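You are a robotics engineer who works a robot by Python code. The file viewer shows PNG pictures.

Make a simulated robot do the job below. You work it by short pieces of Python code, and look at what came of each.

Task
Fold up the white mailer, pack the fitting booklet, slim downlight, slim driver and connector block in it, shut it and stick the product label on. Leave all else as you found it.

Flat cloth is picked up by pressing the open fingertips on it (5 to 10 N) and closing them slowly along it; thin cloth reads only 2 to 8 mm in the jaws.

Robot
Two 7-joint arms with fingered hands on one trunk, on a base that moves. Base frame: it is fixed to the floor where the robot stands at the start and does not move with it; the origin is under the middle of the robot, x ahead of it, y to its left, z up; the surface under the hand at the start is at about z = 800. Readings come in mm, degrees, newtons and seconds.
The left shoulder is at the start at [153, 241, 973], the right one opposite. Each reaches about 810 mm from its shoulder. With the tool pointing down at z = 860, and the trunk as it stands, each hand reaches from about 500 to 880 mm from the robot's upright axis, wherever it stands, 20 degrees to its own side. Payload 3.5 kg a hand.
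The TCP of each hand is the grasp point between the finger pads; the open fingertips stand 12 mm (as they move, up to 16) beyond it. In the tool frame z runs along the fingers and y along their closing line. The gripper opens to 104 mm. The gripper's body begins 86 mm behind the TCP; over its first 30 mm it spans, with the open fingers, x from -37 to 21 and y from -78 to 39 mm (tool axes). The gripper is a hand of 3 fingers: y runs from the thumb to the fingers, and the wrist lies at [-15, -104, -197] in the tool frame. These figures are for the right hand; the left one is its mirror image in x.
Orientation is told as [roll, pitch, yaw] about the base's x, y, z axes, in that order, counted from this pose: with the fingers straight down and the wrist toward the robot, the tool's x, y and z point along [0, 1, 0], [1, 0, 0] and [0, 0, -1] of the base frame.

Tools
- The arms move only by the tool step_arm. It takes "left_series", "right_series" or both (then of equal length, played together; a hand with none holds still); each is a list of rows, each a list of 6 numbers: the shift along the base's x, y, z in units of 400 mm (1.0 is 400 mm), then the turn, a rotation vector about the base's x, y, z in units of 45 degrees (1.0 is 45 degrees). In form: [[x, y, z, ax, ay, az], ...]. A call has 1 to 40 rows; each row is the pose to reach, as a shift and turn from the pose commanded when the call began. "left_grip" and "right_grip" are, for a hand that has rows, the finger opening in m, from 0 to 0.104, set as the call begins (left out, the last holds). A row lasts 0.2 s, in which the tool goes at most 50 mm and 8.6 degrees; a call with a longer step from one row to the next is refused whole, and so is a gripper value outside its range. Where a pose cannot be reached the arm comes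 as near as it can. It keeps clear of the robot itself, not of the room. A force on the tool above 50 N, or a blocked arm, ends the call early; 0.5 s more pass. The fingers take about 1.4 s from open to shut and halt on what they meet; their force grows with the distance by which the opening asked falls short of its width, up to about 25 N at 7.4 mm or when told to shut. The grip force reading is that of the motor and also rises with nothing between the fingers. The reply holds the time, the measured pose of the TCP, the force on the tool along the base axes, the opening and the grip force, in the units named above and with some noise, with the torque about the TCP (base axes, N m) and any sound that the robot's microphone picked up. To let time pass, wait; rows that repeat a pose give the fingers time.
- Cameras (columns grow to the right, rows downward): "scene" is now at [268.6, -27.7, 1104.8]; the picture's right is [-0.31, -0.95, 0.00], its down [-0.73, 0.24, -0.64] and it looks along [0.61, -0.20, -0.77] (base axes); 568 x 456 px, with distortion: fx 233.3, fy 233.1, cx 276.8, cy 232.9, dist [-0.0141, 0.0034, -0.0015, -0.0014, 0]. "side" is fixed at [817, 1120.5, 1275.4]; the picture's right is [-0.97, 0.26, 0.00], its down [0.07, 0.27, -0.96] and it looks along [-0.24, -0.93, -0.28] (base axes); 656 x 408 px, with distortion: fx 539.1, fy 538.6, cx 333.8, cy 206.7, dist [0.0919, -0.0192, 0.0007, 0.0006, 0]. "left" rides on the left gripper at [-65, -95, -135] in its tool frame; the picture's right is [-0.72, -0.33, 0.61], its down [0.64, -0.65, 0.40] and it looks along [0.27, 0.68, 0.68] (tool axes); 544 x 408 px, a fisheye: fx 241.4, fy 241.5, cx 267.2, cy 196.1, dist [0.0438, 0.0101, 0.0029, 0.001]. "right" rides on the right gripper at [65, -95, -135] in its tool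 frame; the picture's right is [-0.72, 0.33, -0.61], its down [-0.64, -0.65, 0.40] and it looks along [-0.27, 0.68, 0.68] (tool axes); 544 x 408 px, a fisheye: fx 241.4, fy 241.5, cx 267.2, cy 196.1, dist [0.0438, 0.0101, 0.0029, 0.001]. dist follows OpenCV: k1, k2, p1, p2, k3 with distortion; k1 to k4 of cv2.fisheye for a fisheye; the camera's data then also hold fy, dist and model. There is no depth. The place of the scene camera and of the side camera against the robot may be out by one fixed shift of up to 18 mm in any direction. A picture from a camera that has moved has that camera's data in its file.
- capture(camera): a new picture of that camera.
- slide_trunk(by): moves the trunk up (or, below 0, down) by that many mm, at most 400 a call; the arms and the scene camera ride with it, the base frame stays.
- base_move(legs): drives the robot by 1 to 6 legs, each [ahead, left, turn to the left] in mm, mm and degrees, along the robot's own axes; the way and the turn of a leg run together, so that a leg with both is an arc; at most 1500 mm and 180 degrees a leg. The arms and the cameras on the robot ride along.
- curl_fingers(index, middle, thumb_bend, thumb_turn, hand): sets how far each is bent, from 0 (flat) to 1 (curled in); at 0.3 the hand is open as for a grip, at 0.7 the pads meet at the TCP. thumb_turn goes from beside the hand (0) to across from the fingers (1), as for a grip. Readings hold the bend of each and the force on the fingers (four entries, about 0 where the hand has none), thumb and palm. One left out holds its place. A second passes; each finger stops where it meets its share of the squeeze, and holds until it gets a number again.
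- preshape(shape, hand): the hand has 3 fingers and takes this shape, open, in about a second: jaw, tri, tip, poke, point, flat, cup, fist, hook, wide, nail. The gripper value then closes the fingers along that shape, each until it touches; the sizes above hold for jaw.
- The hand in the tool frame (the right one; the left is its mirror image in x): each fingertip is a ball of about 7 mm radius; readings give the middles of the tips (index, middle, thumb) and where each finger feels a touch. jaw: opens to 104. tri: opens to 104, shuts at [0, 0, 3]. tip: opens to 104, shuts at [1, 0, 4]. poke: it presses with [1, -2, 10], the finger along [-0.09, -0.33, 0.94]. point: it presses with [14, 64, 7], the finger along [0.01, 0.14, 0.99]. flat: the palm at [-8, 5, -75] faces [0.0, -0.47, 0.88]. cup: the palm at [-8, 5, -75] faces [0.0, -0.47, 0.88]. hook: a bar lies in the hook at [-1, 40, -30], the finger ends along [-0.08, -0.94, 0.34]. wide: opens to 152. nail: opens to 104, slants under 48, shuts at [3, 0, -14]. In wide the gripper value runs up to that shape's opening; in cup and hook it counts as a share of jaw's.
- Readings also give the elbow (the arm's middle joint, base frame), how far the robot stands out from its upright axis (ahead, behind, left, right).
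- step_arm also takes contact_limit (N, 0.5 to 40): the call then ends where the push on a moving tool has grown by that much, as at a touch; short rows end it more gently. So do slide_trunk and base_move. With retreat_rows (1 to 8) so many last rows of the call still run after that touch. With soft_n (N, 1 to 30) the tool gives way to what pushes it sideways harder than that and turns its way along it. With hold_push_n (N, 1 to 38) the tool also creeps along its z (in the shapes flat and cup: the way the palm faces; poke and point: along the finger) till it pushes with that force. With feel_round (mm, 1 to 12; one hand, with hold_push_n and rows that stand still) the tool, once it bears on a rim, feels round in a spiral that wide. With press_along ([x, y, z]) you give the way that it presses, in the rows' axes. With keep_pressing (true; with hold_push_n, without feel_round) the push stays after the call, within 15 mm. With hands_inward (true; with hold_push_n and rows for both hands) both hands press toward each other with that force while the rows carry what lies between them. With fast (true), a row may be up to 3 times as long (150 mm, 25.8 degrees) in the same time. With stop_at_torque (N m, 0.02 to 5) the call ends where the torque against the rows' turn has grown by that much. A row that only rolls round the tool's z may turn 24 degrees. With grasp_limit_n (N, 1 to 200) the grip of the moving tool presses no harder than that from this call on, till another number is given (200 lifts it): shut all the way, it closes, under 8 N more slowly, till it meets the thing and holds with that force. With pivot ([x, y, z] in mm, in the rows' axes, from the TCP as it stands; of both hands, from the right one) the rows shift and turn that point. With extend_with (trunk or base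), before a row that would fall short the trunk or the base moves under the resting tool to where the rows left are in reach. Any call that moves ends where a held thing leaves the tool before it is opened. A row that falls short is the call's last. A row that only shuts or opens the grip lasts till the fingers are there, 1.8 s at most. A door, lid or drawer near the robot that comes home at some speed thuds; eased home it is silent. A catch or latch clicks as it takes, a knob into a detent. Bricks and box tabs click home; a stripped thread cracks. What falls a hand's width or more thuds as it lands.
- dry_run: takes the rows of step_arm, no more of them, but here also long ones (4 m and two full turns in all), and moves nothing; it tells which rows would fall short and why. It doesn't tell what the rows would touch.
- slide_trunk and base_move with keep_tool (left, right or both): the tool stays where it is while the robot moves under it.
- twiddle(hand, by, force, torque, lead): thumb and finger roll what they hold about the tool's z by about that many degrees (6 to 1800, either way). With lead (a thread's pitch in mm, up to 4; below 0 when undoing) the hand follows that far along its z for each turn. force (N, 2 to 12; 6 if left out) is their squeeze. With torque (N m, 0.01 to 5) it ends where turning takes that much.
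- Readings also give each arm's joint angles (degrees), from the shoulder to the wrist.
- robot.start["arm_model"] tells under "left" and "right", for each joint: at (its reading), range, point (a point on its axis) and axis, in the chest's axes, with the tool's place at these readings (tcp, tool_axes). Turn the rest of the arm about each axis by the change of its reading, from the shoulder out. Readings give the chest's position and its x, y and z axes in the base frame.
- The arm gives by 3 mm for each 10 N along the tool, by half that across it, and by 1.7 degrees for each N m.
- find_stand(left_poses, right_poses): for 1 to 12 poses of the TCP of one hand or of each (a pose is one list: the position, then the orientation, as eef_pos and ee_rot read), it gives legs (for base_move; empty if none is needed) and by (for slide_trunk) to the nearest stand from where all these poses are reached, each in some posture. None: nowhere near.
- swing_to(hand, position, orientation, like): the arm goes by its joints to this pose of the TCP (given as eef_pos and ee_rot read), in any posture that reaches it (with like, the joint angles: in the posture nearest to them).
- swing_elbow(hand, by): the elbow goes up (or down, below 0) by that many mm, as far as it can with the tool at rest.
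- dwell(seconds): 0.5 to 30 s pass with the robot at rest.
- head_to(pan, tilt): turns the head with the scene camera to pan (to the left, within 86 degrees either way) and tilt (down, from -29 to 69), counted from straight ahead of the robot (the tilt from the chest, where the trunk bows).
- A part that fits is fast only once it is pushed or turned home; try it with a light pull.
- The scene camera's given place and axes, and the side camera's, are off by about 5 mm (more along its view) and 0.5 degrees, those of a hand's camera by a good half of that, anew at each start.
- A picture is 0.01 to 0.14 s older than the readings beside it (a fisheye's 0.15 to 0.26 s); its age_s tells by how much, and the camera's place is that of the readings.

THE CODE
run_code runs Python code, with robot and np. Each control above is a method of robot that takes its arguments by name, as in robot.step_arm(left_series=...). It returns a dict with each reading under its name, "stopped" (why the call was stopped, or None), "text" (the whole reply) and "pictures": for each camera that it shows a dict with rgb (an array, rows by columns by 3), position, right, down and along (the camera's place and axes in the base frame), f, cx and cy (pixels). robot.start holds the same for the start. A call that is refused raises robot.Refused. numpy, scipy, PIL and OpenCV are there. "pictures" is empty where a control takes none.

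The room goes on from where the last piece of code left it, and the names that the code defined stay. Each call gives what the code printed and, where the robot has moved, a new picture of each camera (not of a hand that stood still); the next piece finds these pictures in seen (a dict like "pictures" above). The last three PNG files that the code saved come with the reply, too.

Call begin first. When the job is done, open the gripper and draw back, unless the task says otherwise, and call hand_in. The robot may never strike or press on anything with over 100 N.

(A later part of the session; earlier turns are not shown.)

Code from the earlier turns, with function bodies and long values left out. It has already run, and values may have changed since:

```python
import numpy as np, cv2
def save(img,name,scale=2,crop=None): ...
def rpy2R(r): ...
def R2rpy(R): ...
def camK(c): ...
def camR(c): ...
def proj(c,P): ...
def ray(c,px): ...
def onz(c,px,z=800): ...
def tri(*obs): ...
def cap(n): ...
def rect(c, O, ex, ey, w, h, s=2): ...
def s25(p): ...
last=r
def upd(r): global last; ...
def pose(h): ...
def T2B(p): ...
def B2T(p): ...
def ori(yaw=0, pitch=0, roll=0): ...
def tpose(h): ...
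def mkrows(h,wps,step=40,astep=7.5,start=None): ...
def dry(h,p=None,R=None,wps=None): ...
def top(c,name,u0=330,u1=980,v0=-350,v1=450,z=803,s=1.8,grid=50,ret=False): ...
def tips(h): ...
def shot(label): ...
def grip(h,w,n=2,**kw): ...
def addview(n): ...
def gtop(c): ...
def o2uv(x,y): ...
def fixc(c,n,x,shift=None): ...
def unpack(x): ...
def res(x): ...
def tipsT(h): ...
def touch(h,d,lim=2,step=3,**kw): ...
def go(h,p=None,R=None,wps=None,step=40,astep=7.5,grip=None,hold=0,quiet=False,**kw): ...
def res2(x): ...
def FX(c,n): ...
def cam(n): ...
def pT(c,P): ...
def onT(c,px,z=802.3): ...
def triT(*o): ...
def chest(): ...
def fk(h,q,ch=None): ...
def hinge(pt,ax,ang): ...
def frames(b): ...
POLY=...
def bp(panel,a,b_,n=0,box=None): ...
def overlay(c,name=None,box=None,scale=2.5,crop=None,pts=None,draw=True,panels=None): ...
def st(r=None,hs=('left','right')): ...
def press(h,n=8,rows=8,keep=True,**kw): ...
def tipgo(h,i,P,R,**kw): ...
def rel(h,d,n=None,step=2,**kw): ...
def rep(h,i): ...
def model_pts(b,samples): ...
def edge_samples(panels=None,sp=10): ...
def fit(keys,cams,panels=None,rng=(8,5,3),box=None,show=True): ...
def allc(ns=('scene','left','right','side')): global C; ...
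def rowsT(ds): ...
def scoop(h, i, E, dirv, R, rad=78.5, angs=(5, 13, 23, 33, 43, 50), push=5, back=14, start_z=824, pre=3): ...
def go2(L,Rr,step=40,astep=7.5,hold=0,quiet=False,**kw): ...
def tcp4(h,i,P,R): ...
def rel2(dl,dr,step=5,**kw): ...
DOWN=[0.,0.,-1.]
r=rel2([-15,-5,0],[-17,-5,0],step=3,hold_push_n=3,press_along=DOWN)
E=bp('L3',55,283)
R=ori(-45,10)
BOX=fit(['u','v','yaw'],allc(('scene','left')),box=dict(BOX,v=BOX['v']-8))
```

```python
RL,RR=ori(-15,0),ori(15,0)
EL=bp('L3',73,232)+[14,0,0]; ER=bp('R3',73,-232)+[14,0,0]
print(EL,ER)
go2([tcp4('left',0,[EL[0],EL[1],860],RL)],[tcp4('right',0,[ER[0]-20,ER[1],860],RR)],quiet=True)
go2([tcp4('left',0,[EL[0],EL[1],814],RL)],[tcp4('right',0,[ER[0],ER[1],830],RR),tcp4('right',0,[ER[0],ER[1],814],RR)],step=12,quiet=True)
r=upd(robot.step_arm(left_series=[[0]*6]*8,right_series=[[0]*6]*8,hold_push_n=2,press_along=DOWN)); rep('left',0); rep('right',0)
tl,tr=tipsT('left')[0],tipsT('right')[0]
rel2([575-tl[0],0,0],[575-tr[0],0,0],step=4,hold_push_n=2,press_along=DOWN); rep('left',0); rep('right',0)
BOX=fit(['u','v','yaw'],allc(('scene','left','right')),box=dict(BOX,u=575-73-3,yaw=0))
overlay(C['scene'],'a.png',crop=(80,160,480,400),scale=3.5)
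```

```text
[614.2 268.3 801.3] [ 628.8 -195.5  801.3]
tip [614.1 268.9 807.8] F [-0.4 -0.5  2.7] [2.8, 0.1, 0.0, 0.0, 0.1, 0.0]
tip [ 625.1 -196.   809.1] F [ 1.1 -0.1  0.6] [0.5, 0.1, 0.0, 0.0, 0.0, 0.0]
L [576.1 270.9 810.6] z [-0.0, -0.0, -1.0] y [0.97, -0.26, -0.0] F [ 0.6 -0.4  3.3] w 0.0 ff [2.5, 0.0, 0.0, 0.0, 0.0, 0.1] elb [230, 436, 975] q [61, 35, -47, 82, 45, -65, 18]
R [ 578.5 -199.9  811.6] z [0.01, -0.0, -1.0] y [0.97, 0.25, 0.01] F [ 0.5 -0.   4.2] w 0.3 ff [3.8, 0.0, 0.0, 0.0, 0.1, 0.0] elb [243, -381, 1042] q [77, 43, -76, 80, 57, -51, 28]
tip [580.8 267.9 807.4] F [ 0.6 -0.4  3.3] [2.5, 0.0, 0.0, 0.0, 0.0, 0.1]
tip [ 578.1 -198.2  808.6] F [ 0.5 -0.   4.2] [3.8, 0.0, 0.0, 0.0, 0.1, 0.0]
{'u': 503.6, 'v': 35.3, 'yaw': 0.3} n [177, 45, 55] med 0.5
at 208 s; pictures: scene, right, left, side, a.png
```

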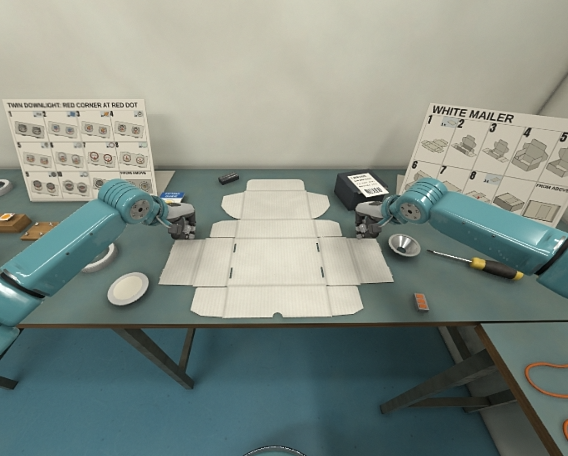

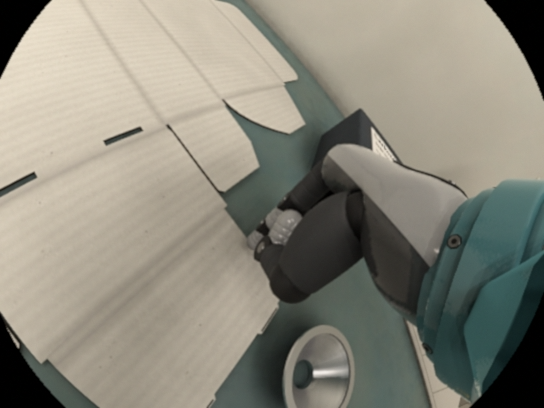

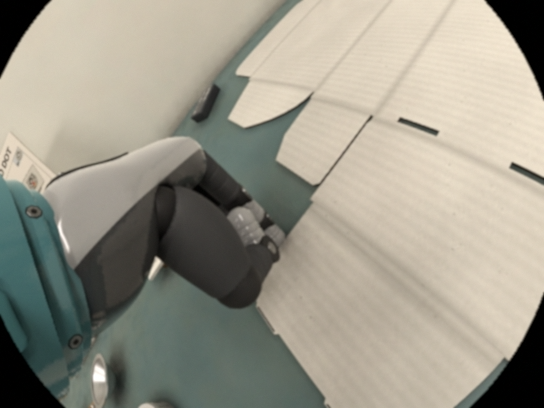

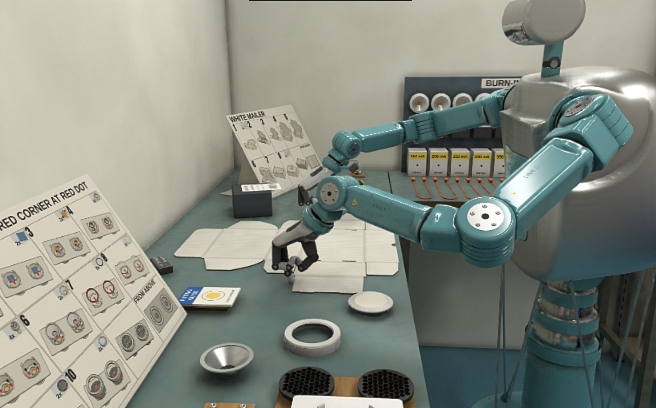

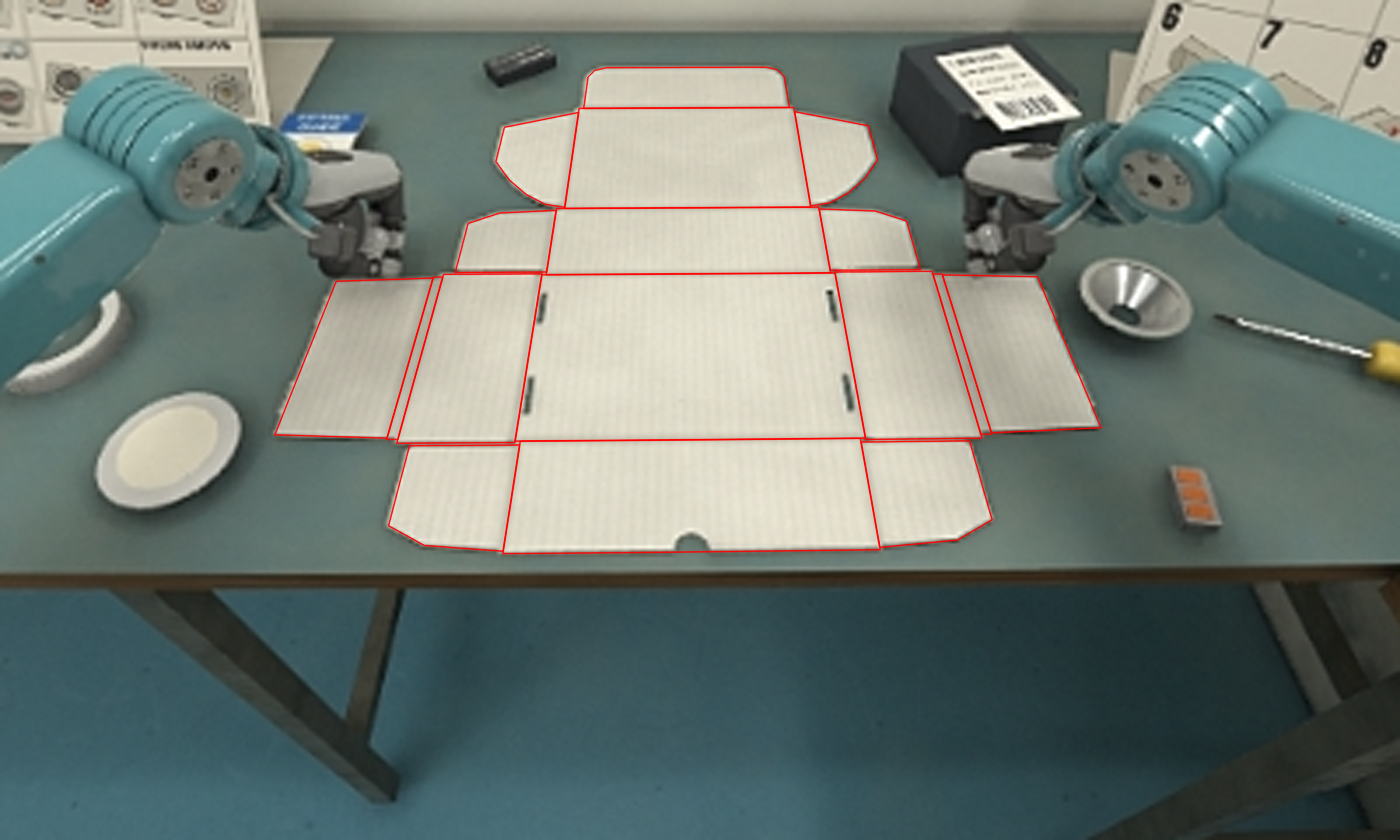

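```python
rel2([-116,0,0],[-115,0,0],step=5,hold_push_n=2,press_along=DOWN); rep('left',0); rep('right',0)
r=upd(robot.step_arm(left_series=rowsT([[5,0,0],[10,0,0],[12,0,15],[12,0,45],[12,0,80],[12,0,110]]),right_series=rowsT([[5,0,0],[10,0,0],[12,0,15],[12,0,45],[12,0,80],[12,0,110]])))
r=upd(robot.base_move(legs=[[-90,-10,0]])); print(B2T(r['robot x, y, heading'][:2]+[0]))
BOX=fit(['u','v','yaw'],allc(('scene',)),box=dict(BOX,u=388,yaw=0))
BOX=fit(['u','v','yaw','F'],allc(('scene','left','right')),panels=[k for k in POLY if k not in('F','FL','FR')])
overlay(C['scene'],'a.png',crop=(80,140,480,380),scale=3.5)
```

```text
L [460.6 272.  813. ] z [-0.0, -0.0, -1.0] y [0.97, -0.26, 0.0] F [1.7 0.8 4.2] w 0.0 ff [6.0, 0.0, 0.1, 0.0, 0.0, 0.0] elb [158, 498, 967] q [46, 49, -44, 114, 40, -70, 34]
R [ 463.8 -199.4  811.3] z [0.0, -0.0, -1.0] y [0.97, 0.25, 0.0] F [ 1.2 -0.2  3.1] w 0.3 ff [3.4, 0.0, 0.0, 0.0, 0.0, 0.0] elb [174, -441, 1044] q [69, 59, -74, 112, 44, -57, 46]
tip [466.2 269.6 807.9] F [1.7 0.8 4.2] [6.0, 0.0, 0.1, 0.0, 0.0, 0.0]
tip [ 463.4 -197.6  808.3] F [ 1.2 -0.2  3.1] [3.4, 0.0, 0.0, 0.0, 0.0, 0.0]
[-155.6   35.4    0. ]
{'u': 398.6, 'v': 34.5, 'yaw': 1.3} n [177] med 0.05
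{'u': 397.6, 'v': 33.4, 'yaw': 1.3, 'F': 0.0} n [138, 93, 102] med 0.41
at 216 s; pictures: scene, right, left, side, a.png
```

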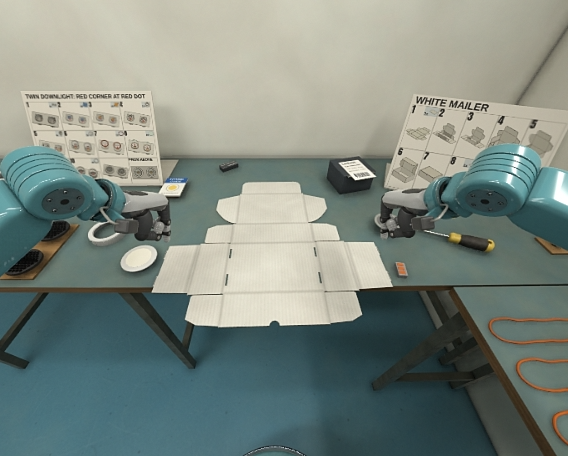

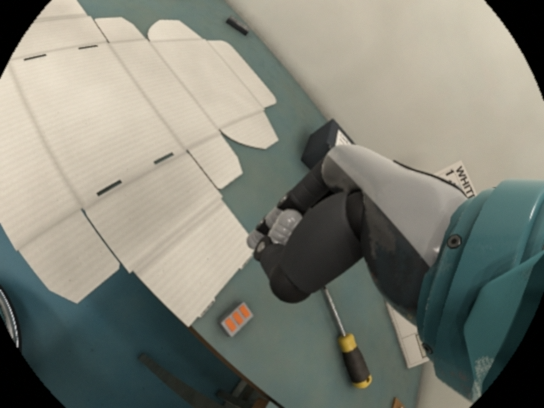

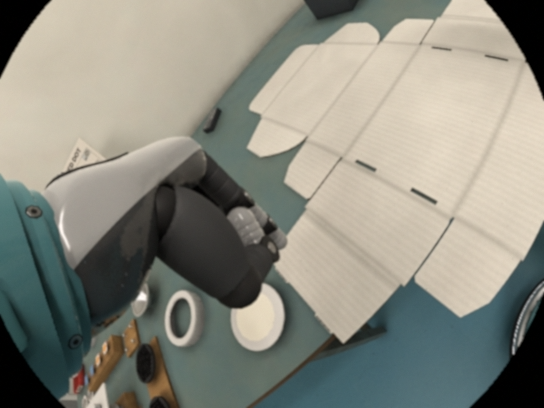

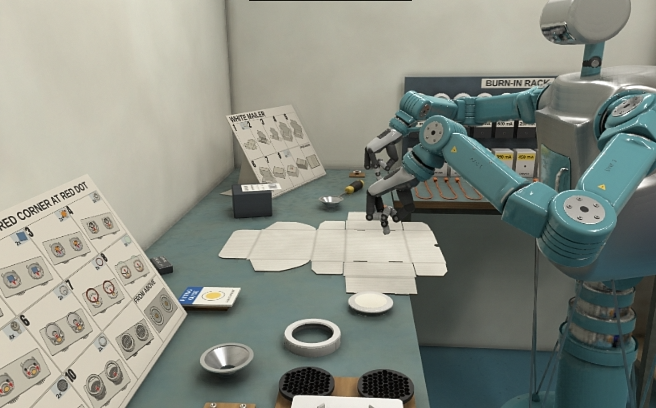

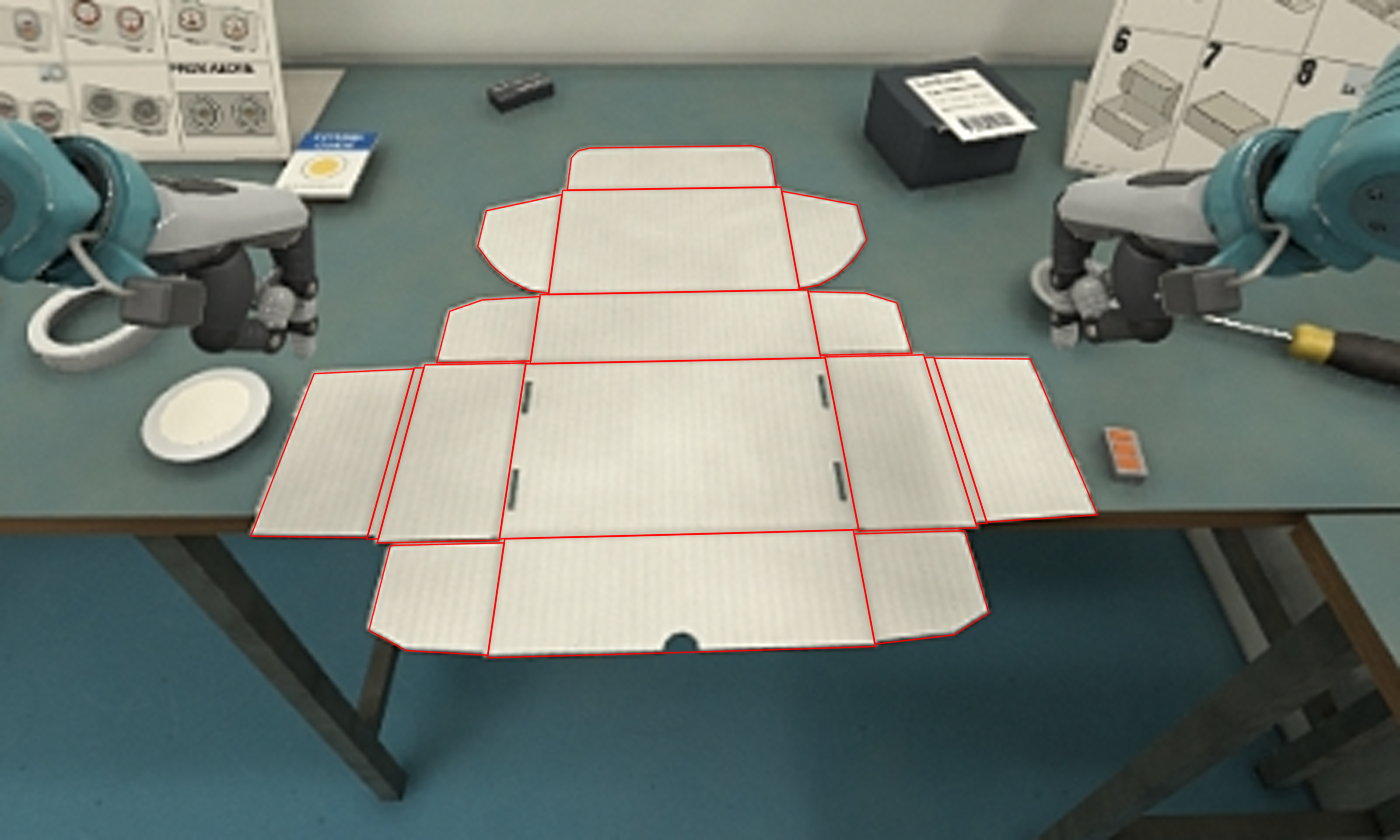

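```python
upd(robot.preshape(shape='jaw',hand='left'))
upd(robot.preshape(shape='nail',hand='right')); grip('right',45,n=4); upd(robot.curl_fingers(index=0.95,hand='right'))
go('left',[410,105,880],ori(-80,-2),grip=50,quiet=True)
go('left',[410,105,821],ori(-80,-2),step=15,quiet=True)
press('left',12)
R=ori(0,10)
def arcF(th,r=69,b=-30,off=8): return bp('F',-77-r,b,-off,box=dict(BOX,F=th))
P=arcF(0)
go('right',wps=[tcp4('right',2,[210,-60,900],R),tcp4('right',2,[215,P[1],783],R),tcp4('right',2,P+[0,0,-8],R)],step=30)
for a0,a1 in [(0,10),(10,25),(25,45),(45,70),(70,90)]:
    go('right',wps=[tcp4('right',2,arcF(a),R) for a in np.linspace(a0,a1,4)[1:]],step=10,quiet=True,hold=3)
    print(a1,tipsT('right')[2]-arcF(a1),B2T(last['right_mean force']),last['right_finger forces'])
allc(('scene','left','right'))
overlay(C['left'],'a.png',scale=2.5,box=dict(BOX,F=90))
```

```text
L [412.5 102.1 814.7] z [0.0, 0.01, -1.0] y [0.18, -0.98, -0.01] F [-1.2  1.8 13.4] w 49.0 ff [10.3, 2.9, 0.1, 0.0, 0.0, 0.0] elb [178, 358, 977] q [66, 20, -51, 74, 75, -74, -42]
  > right hand out of reach, approached as far as the arm can: row 7 (row 7: joint 4 at its end (1 is at the shoulder); short by 32.0 mm and 3.0 degrees)
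R [265.2 -80.8 896. ] z [0.15, 0.0, -0.99] y [0.99, 0.03, 0.15] F [-0.3  1.4 -0.3] w 24.6 ff [0.1, 0.0, 0.0, 0.0, 0.0, 0.0] elb [155, -376, 1016] q [73, 39, -77, 144, 25, -106, 85]
  !! off target by 145.0
10 [-0.4 -1.   0.3] [-0.1 -0.2  0.2] [0.0, 0.0, 0.1, 0.0, 0.3, 0.0]
25 [-0.3 -0.1 -0.4] [-0.1 -0.5  0.1] [0.1, 0.1, 0.1, 0.0, 0.1, 0.1]
45 [ 2.2 -1.   0.3] [ 0.1 -0.   0.1] [0.0, 0.1, 0.0, 0.1, 0.0, 0.0]
70 [-0.7 -0.9  1.6] [ 0.  -0.1  0.3] [0.0, 0.1, 0.1, 0.1, 0.1, 0.1]
90 [-2.6  1.  -2.1] [-0.   0.1  0.1] [0.0, 0.0, 0.1, 0.0, 0.0, 0.1]
at 240 s; pictures: scene, right, left, side, a.png
```

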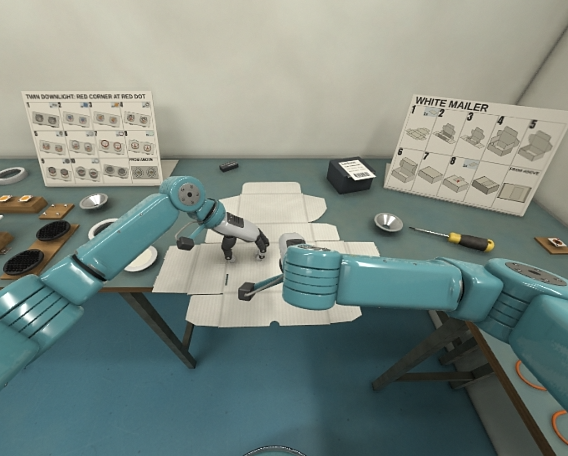

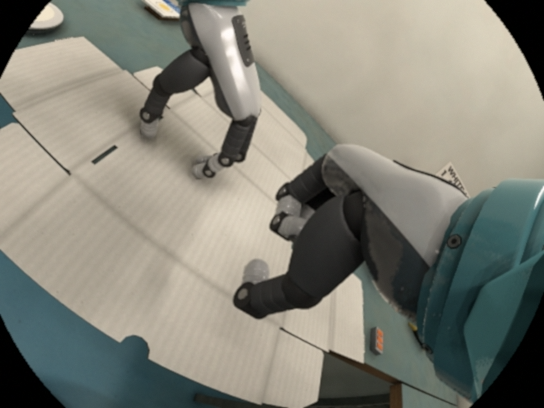

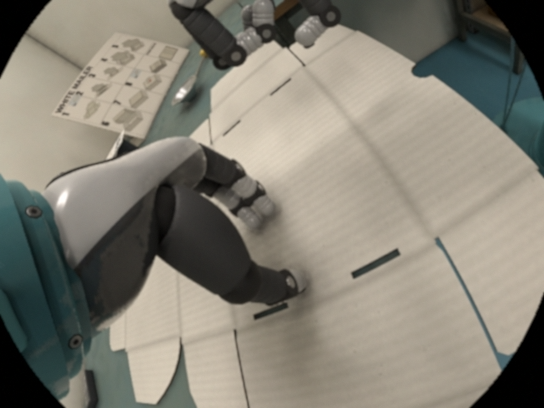

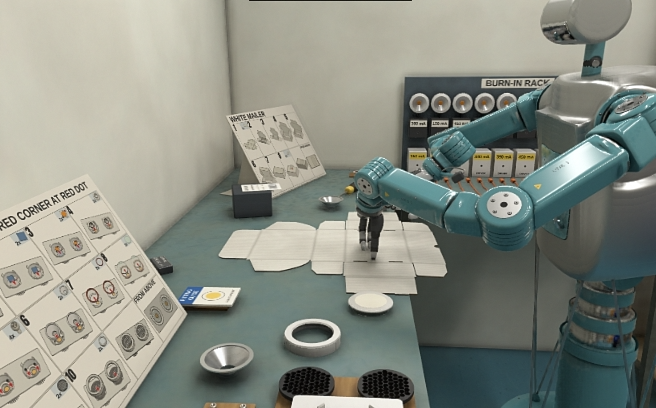

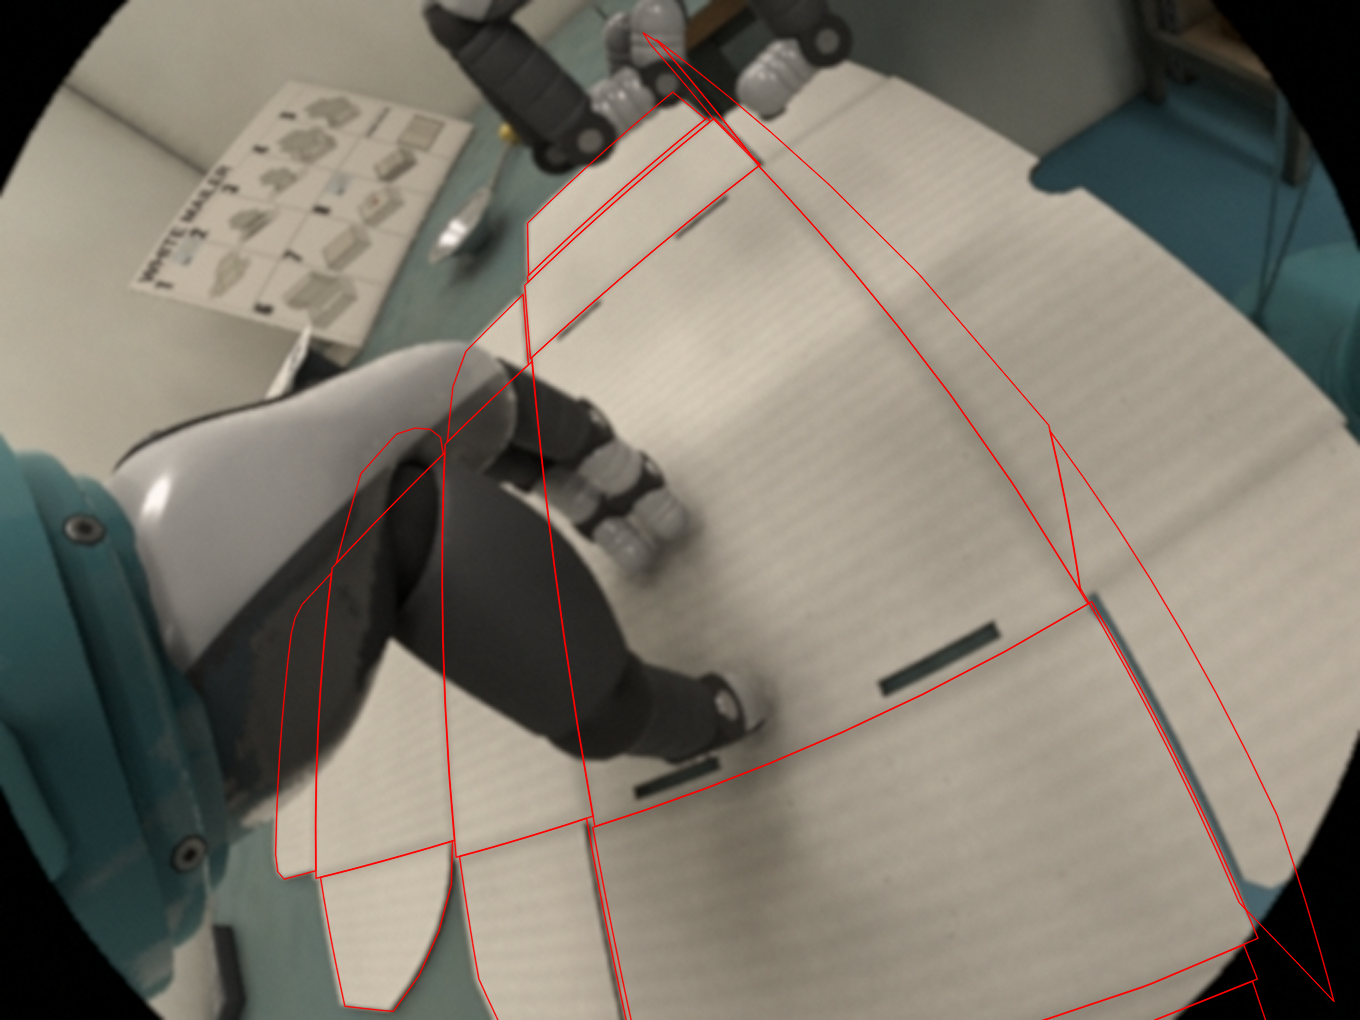

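```python
class Abort(Exception): pass
def go(h,p=None,R=None,wps=None,step=40,astep=7.5,grip=None,hold=0,quiet=True,tol=7,check=True,**kw):
    wps=wps or [(p,R)]
    rows=mkrows(h,wps,step,astep); rows+= [rows[-1]]*hold
    assert len(rows)<=40,len(rows)
    a={h+'_series':rows}
    if check:
        d=robot.dry_run(**a)['text']
        if 'every row is in reach' not in d: raise Abort(d)
    if grip is not None: a[h+'_grip']=grip/1000
    r=upd(robot.step_arm(**a,**kw))
    pe=wps[-1][0]; err=0 if pe is None else np.linalg.norm(tpose(h)[0]-np.array(pe))
    soft=('hold_push_n' in kw) or ('contact_limit' in kw)
    snd=[l for l in r['text'].split('\n') if 'sound' in l.lower() or 'heard' in l.lower()]
    if not quiet or r['stopped'] or snd or (err>tol and not soft): st(r,(h,))
    if not soft and (err>tol or r['stopped']): raise Abort('off target by %.1f'%err)
    return r
def go2(L,Rr,step=40,astep=7.5,hold=0,quiet=True,tol=7,**kw):
    a=mkrows('left',L,step,astep); b=mkrows('right',Rr,step,astep); n=max(len(a),len(b))
    def rs(rows,n):
        A=np.vstack([np.zeros(6),np.array(rows)]); t=np.linspace(0,len(rows),n+1)[1:]
        return [[float(np.interp(x,np.arange(len(A)),A[:,k])) for k in range(6)] for x in t]
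    a,b=rs(a,n),rs(b,n); a+=[a[-1]]*hold; b+=[b[-1]]*hold
    d=robot.dry_run(left_series=a,right_series=b)['text']
    if 'every row is in reach' not in d: raise Abort(d)
    r=upd(robot.step_arm(left_series=a,right_series=b,**kw))
    err=[0 if w[-1][0] is None else np.linalg.norm(tpose(h)[0]-np.array(w[-1][0])) for h,w in(('left',L),('right',Rr))]
    soft=('hold_push_n' in kw) or ('contact_limit' in kw)
    snd=[l for l in r['text'].split('\n') if 'sound' in l.lower() or 'heard' in l.lower()]
    if not quiet or r['stopped'] or snd or (max(err)>tol and not soft): st(r)
    if not soft and (max(err)>tol or r['stopped']): raise Abort('off target by %s'%np.round(err,1))
    return r
R=ori(0,10)
P=arcF(0)
go('right',wps=[tcp4('right',2,[222,P[1],830],R),tcp4('right',2,[222,P[1],772],R),tcp4('right',2,P+[0,0,-18],R)],step=25,quiet=False)
for a0,a1 in [(-10,10),(10,25),(25,45),(45,70),(70,90)]:
    go('right',wps=[tcp4('right',2,arcF(a),R) for a in np.linspace(a0,a1,4)[1:]],step=10,hold=3)
    print(a1,tipsT('right')[2]-arcF(a1),B2T(last['right_mean force']),last['right_finger forces'])
allc(('scene','left','right'))
overlay(C['left'],'a.png',scale=2.5,box=dict(BOX,F=90))
```

```text
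R [281.   -0.9 769.9] z [0.18, 0.0, -0.98] y [0.98, 0.0, 0.18] F [-9.5 -3.3  4.9] w 25.3 ff [0.0, 6.1, 0.0, 0.1, 4.8, 0.1] elb [155, -297, 953] q [64, 22, -94, 120, 4, -97, 94]
STOPPED: stopped in row 4 (right hand): the held thing left the tool; the commanded pose is now the measured one
R [290.6   0.4 775.9] z [0.18, 0.0, -0.98] y [0.98, -0.0, 0.18] F [0.3 0.4 0.6] w 24.4 ff [0.1, 1.4, 0.0, 0.1, 0.0, 0.1] elb [161, -293, 957] q [64, 22, -92, 119, 5, -96, 92]
Traceback (most recent call last):
  File "code30", line 38, in <module>
    go('right',wps=[tcp4('right',2,arcF(a),R) for a in np.linspace(a0,a1,4)[1:]],step=10,hold=3)
    ~~^^^^^^^^^^^^^^^^^^^^^^^^^^^^^^^^^^^^^^^^^^^^^^^^^^^^^^^^^^^^^^^^^^^^^^^^^^^^^^^^^^^^^^^^^^
  File "code30", line 17, in go
    if not soft and (err>tol or r['stopped']): raise Abort('off target by %.1f'%err)
                                               ^^^^^^^^^^^^^^^^^^^^^^^^^^^^^^^^^^^^^
Abort: off target by 20.6
at 244 s; pictures: scene, right, side
```

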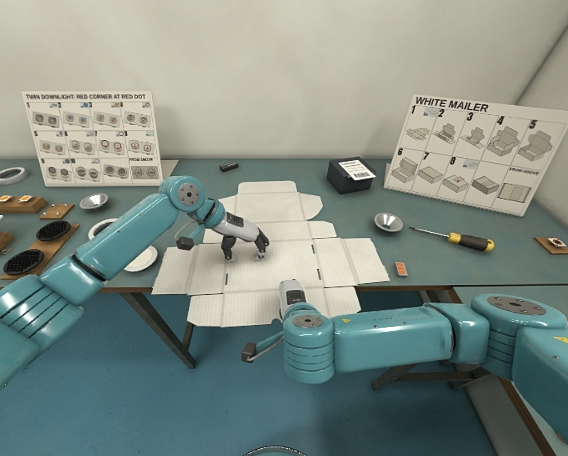

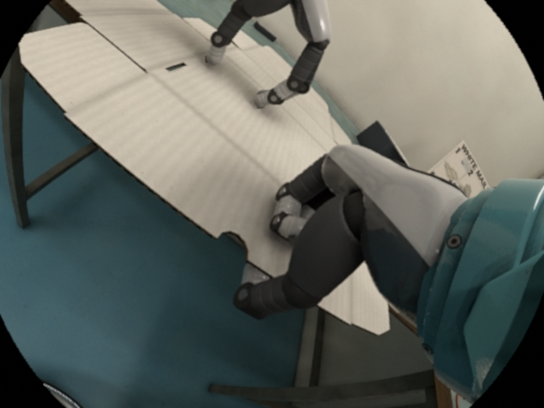

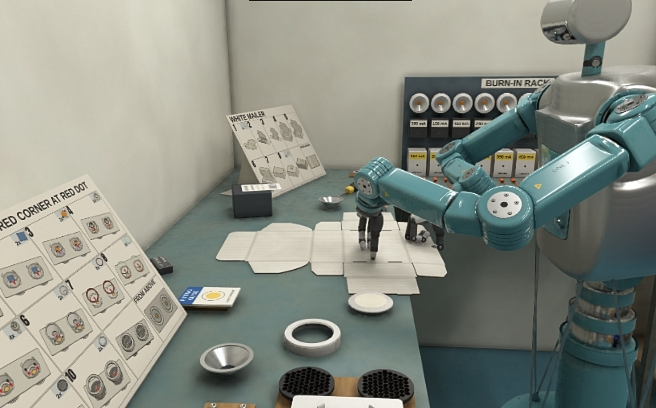

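```python
BOX=fit(['u','v','yaw','F'],allc(('scene','left','right')),box=dict(BOX,yaw=4,u=402))
print(tipsT('right'),last['right_touch']); print(bp('F',-155.5,-30),bp('F',-77,-30))
overlay(C['right'],'a.png',scale=4,crop=(80,100,400,380),pts=tipsT('right'))
overlay(C['left'],'b.png',scale=2.5)
```

```text
{'u': 404.4, 'v': 37.0, 'yaw': 3.4, 'F': -2.0} n [152, 39, 20] med 0.4
[[270.3   5.3 823. ]
 [279.   -8.7 822.4]
 [259.1   1.3 785.2]] [None, [-9.9, 3.3, -24.1], None]
[251.   -2.3 798.6] [329.4   2.4 801.3]
at 244 s; pictures: a.png, b.png
```

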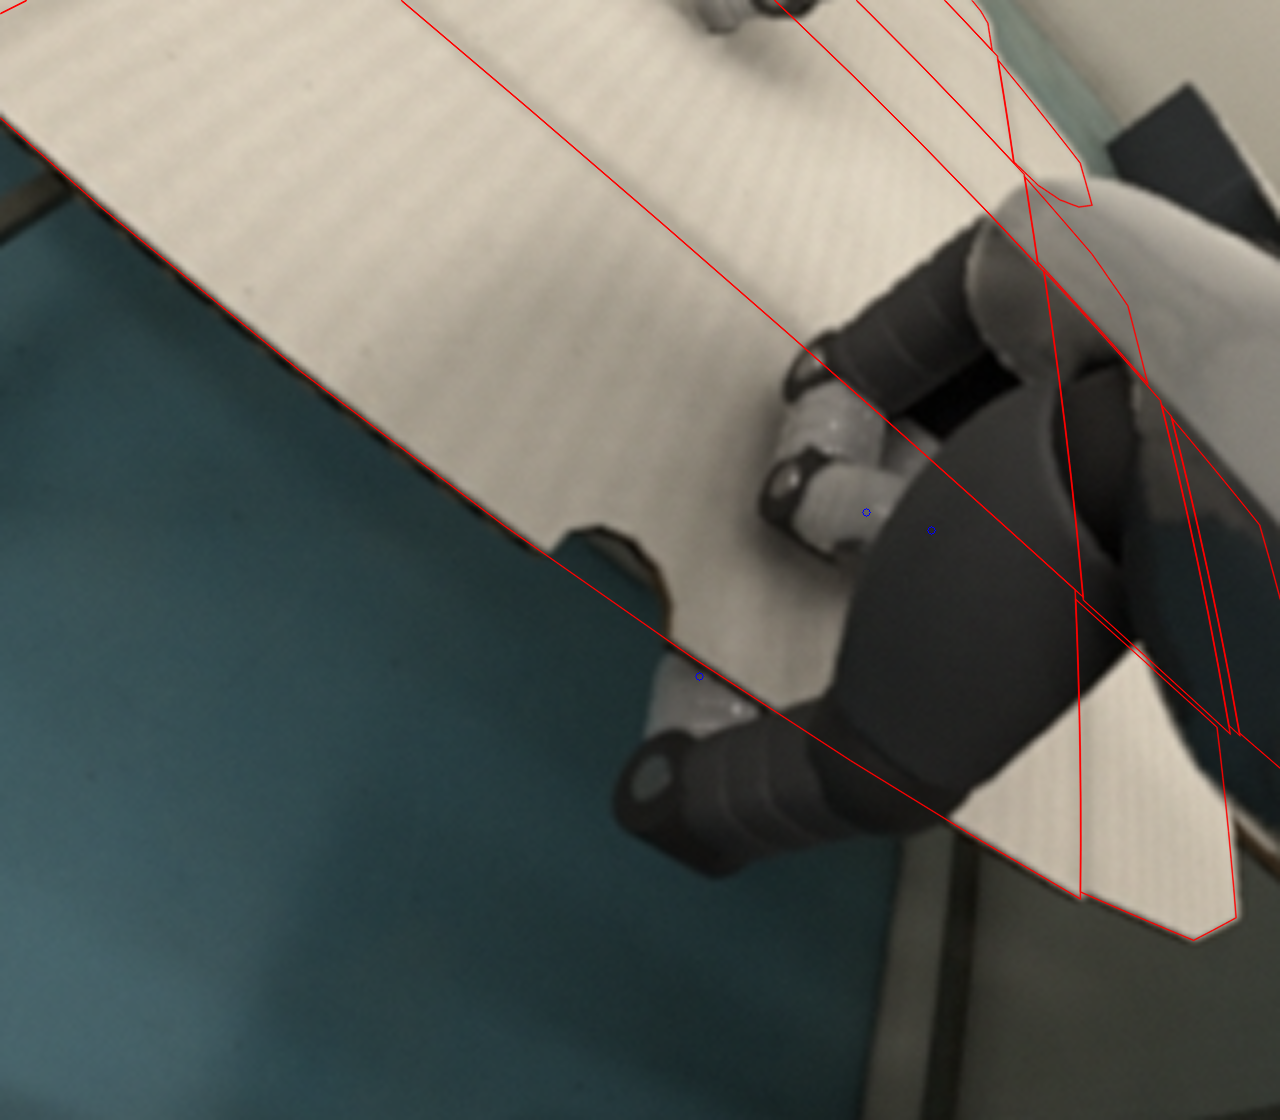

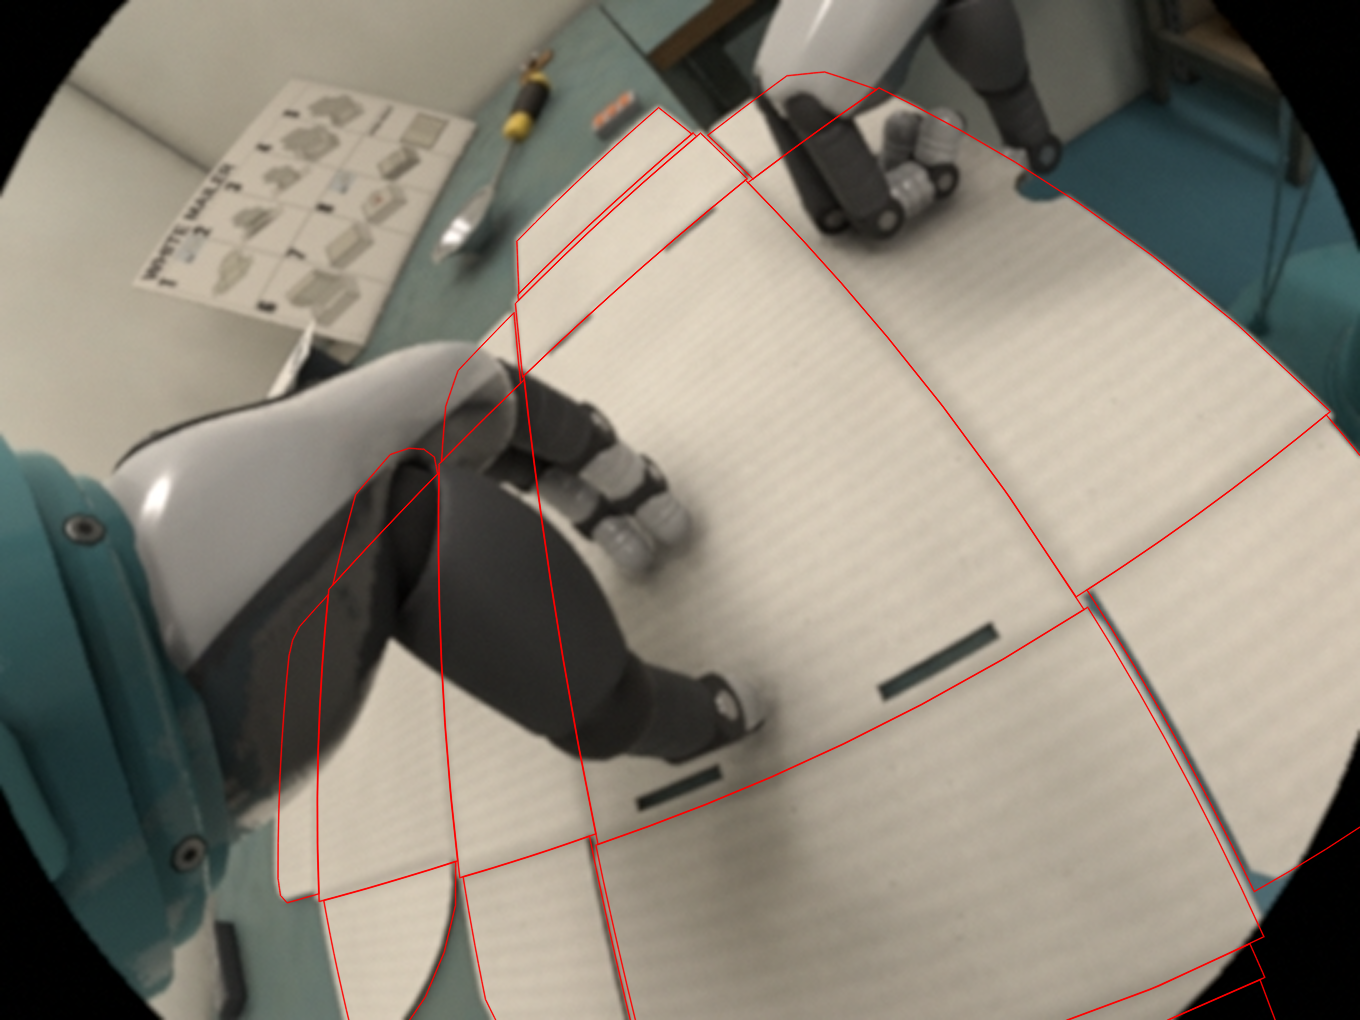

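```python
R=ori(3,10)
for a0,a1 in [(-3,10),(10,25),(25,45),(45,70),(70,90)]:
    go('right',wps=[tcp4('right',2,arcF(a,r=71,b=-32),R) for a in np.linspace(a0,a1,4)[1:]],step=10,hold=4)
    print(a1,tipsT('right')[2]-arcF(a1,r=71,b=-32),B2T(last['right_mean force']),last['right_finger forces'])
allc(('scene','left','right'))
overlay(C['left'],'a.png',scale=2.5,box=dict(BOX,F=90))
```

```text
10 [-1.6 -0.1 -0.4] [ 0.6  0.2 -2.1] [0.0, 0.0, 0.0, 0.0, 1.7, 0.0]
25 [-1.2 -1.  -3.4] [-2.3 -0.8 -3.8] [0.0, 0.1, 0.0, 0.0, 4.2, 0.0]
45 [ 1.7 -0.7  0.7] [-1.4 -1.  -4.6] [0.0, 0.0, 0.1, 0.0, 4.0, 0.0]
70 [-1.5  0.2  0.4] [-2.5 -1.2 -3.3] [0.1, 0.1, 0.0, 0.1, 3.4, 0.0]
90 [-0.5  1.8  1.3] [-2.9 -0.6 -1.6] [0.0, 0.0, 0.1, 0.0, 2.8, 0.0]
at 253 s; pictures: scene, right, side, a.png
```

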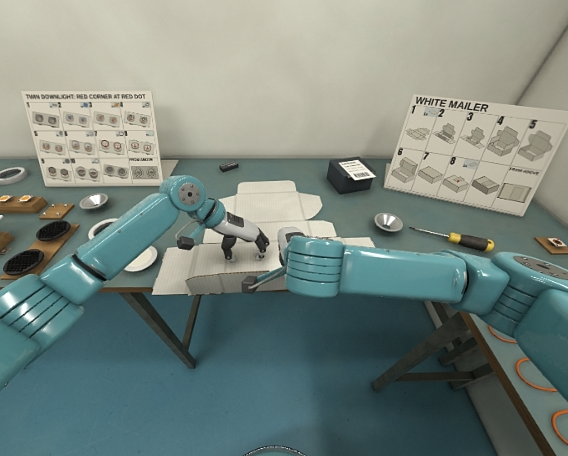

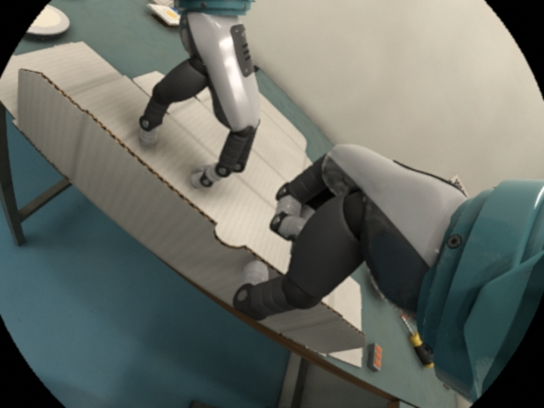

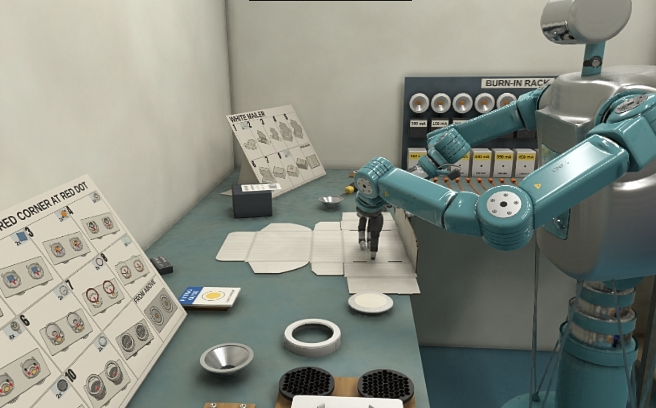

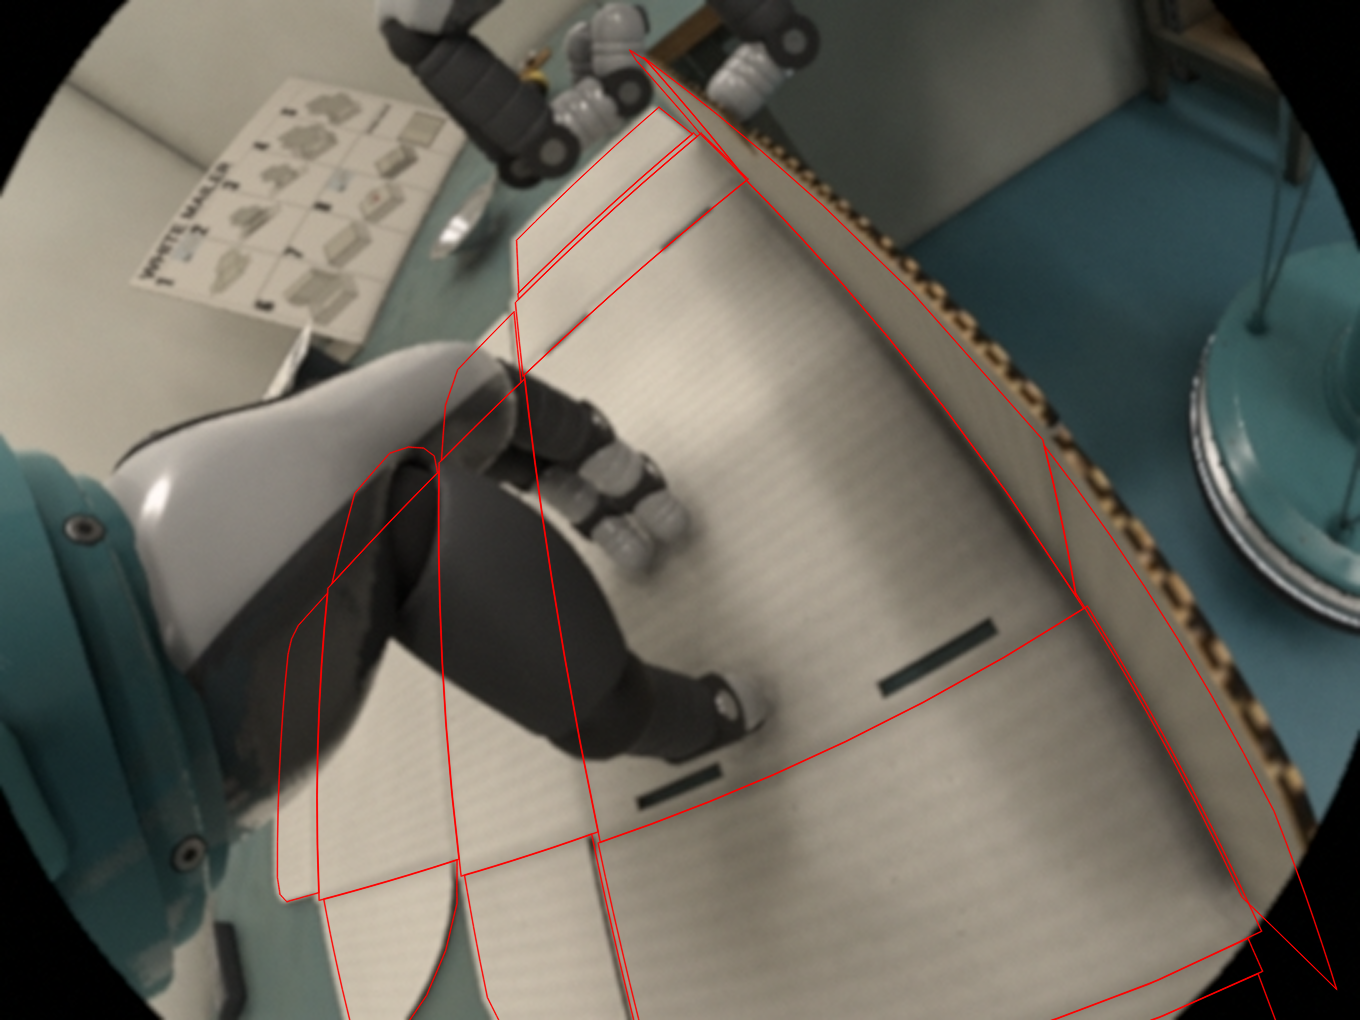

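```python
go('right',wps=[tcp4('right',2,arcF(a,r=71,b=-32),R) for a in (80,70,60,50,40)],step=10,hold=2)
print(B2T(last['right_mean force']),last['right_finger forces'])
b=fit(['F'],allc(('scene','left','right','side')),box=dict(BOX,F=62),panels=['F','FL','FR'],rng=(16,8,4))
overlay(C['side'],'a.png',scale=5,box=b,crop=(300,180,500,320))
upd(robot.dwell(seconds=10))
b=fit(['F'],allc(('scene','left','right','side')),box=b,panels=['F','FL','FR'],rng=(16,8,4))
overlay(C['left'],'b.png',scale=2,box=b)
```

```text
[-0.1  0.2 -0.1] [0.1, 0.1, 0.1, 0.0, 0.0, 0.0]
{'F': 53.8} n [25, 7, 1, 4] med 0.63
{'F': 54.0} n [27, 6, 1, 5] med 0.5
at 266 s; pictures: scene, right, side, a.png, b.png
```

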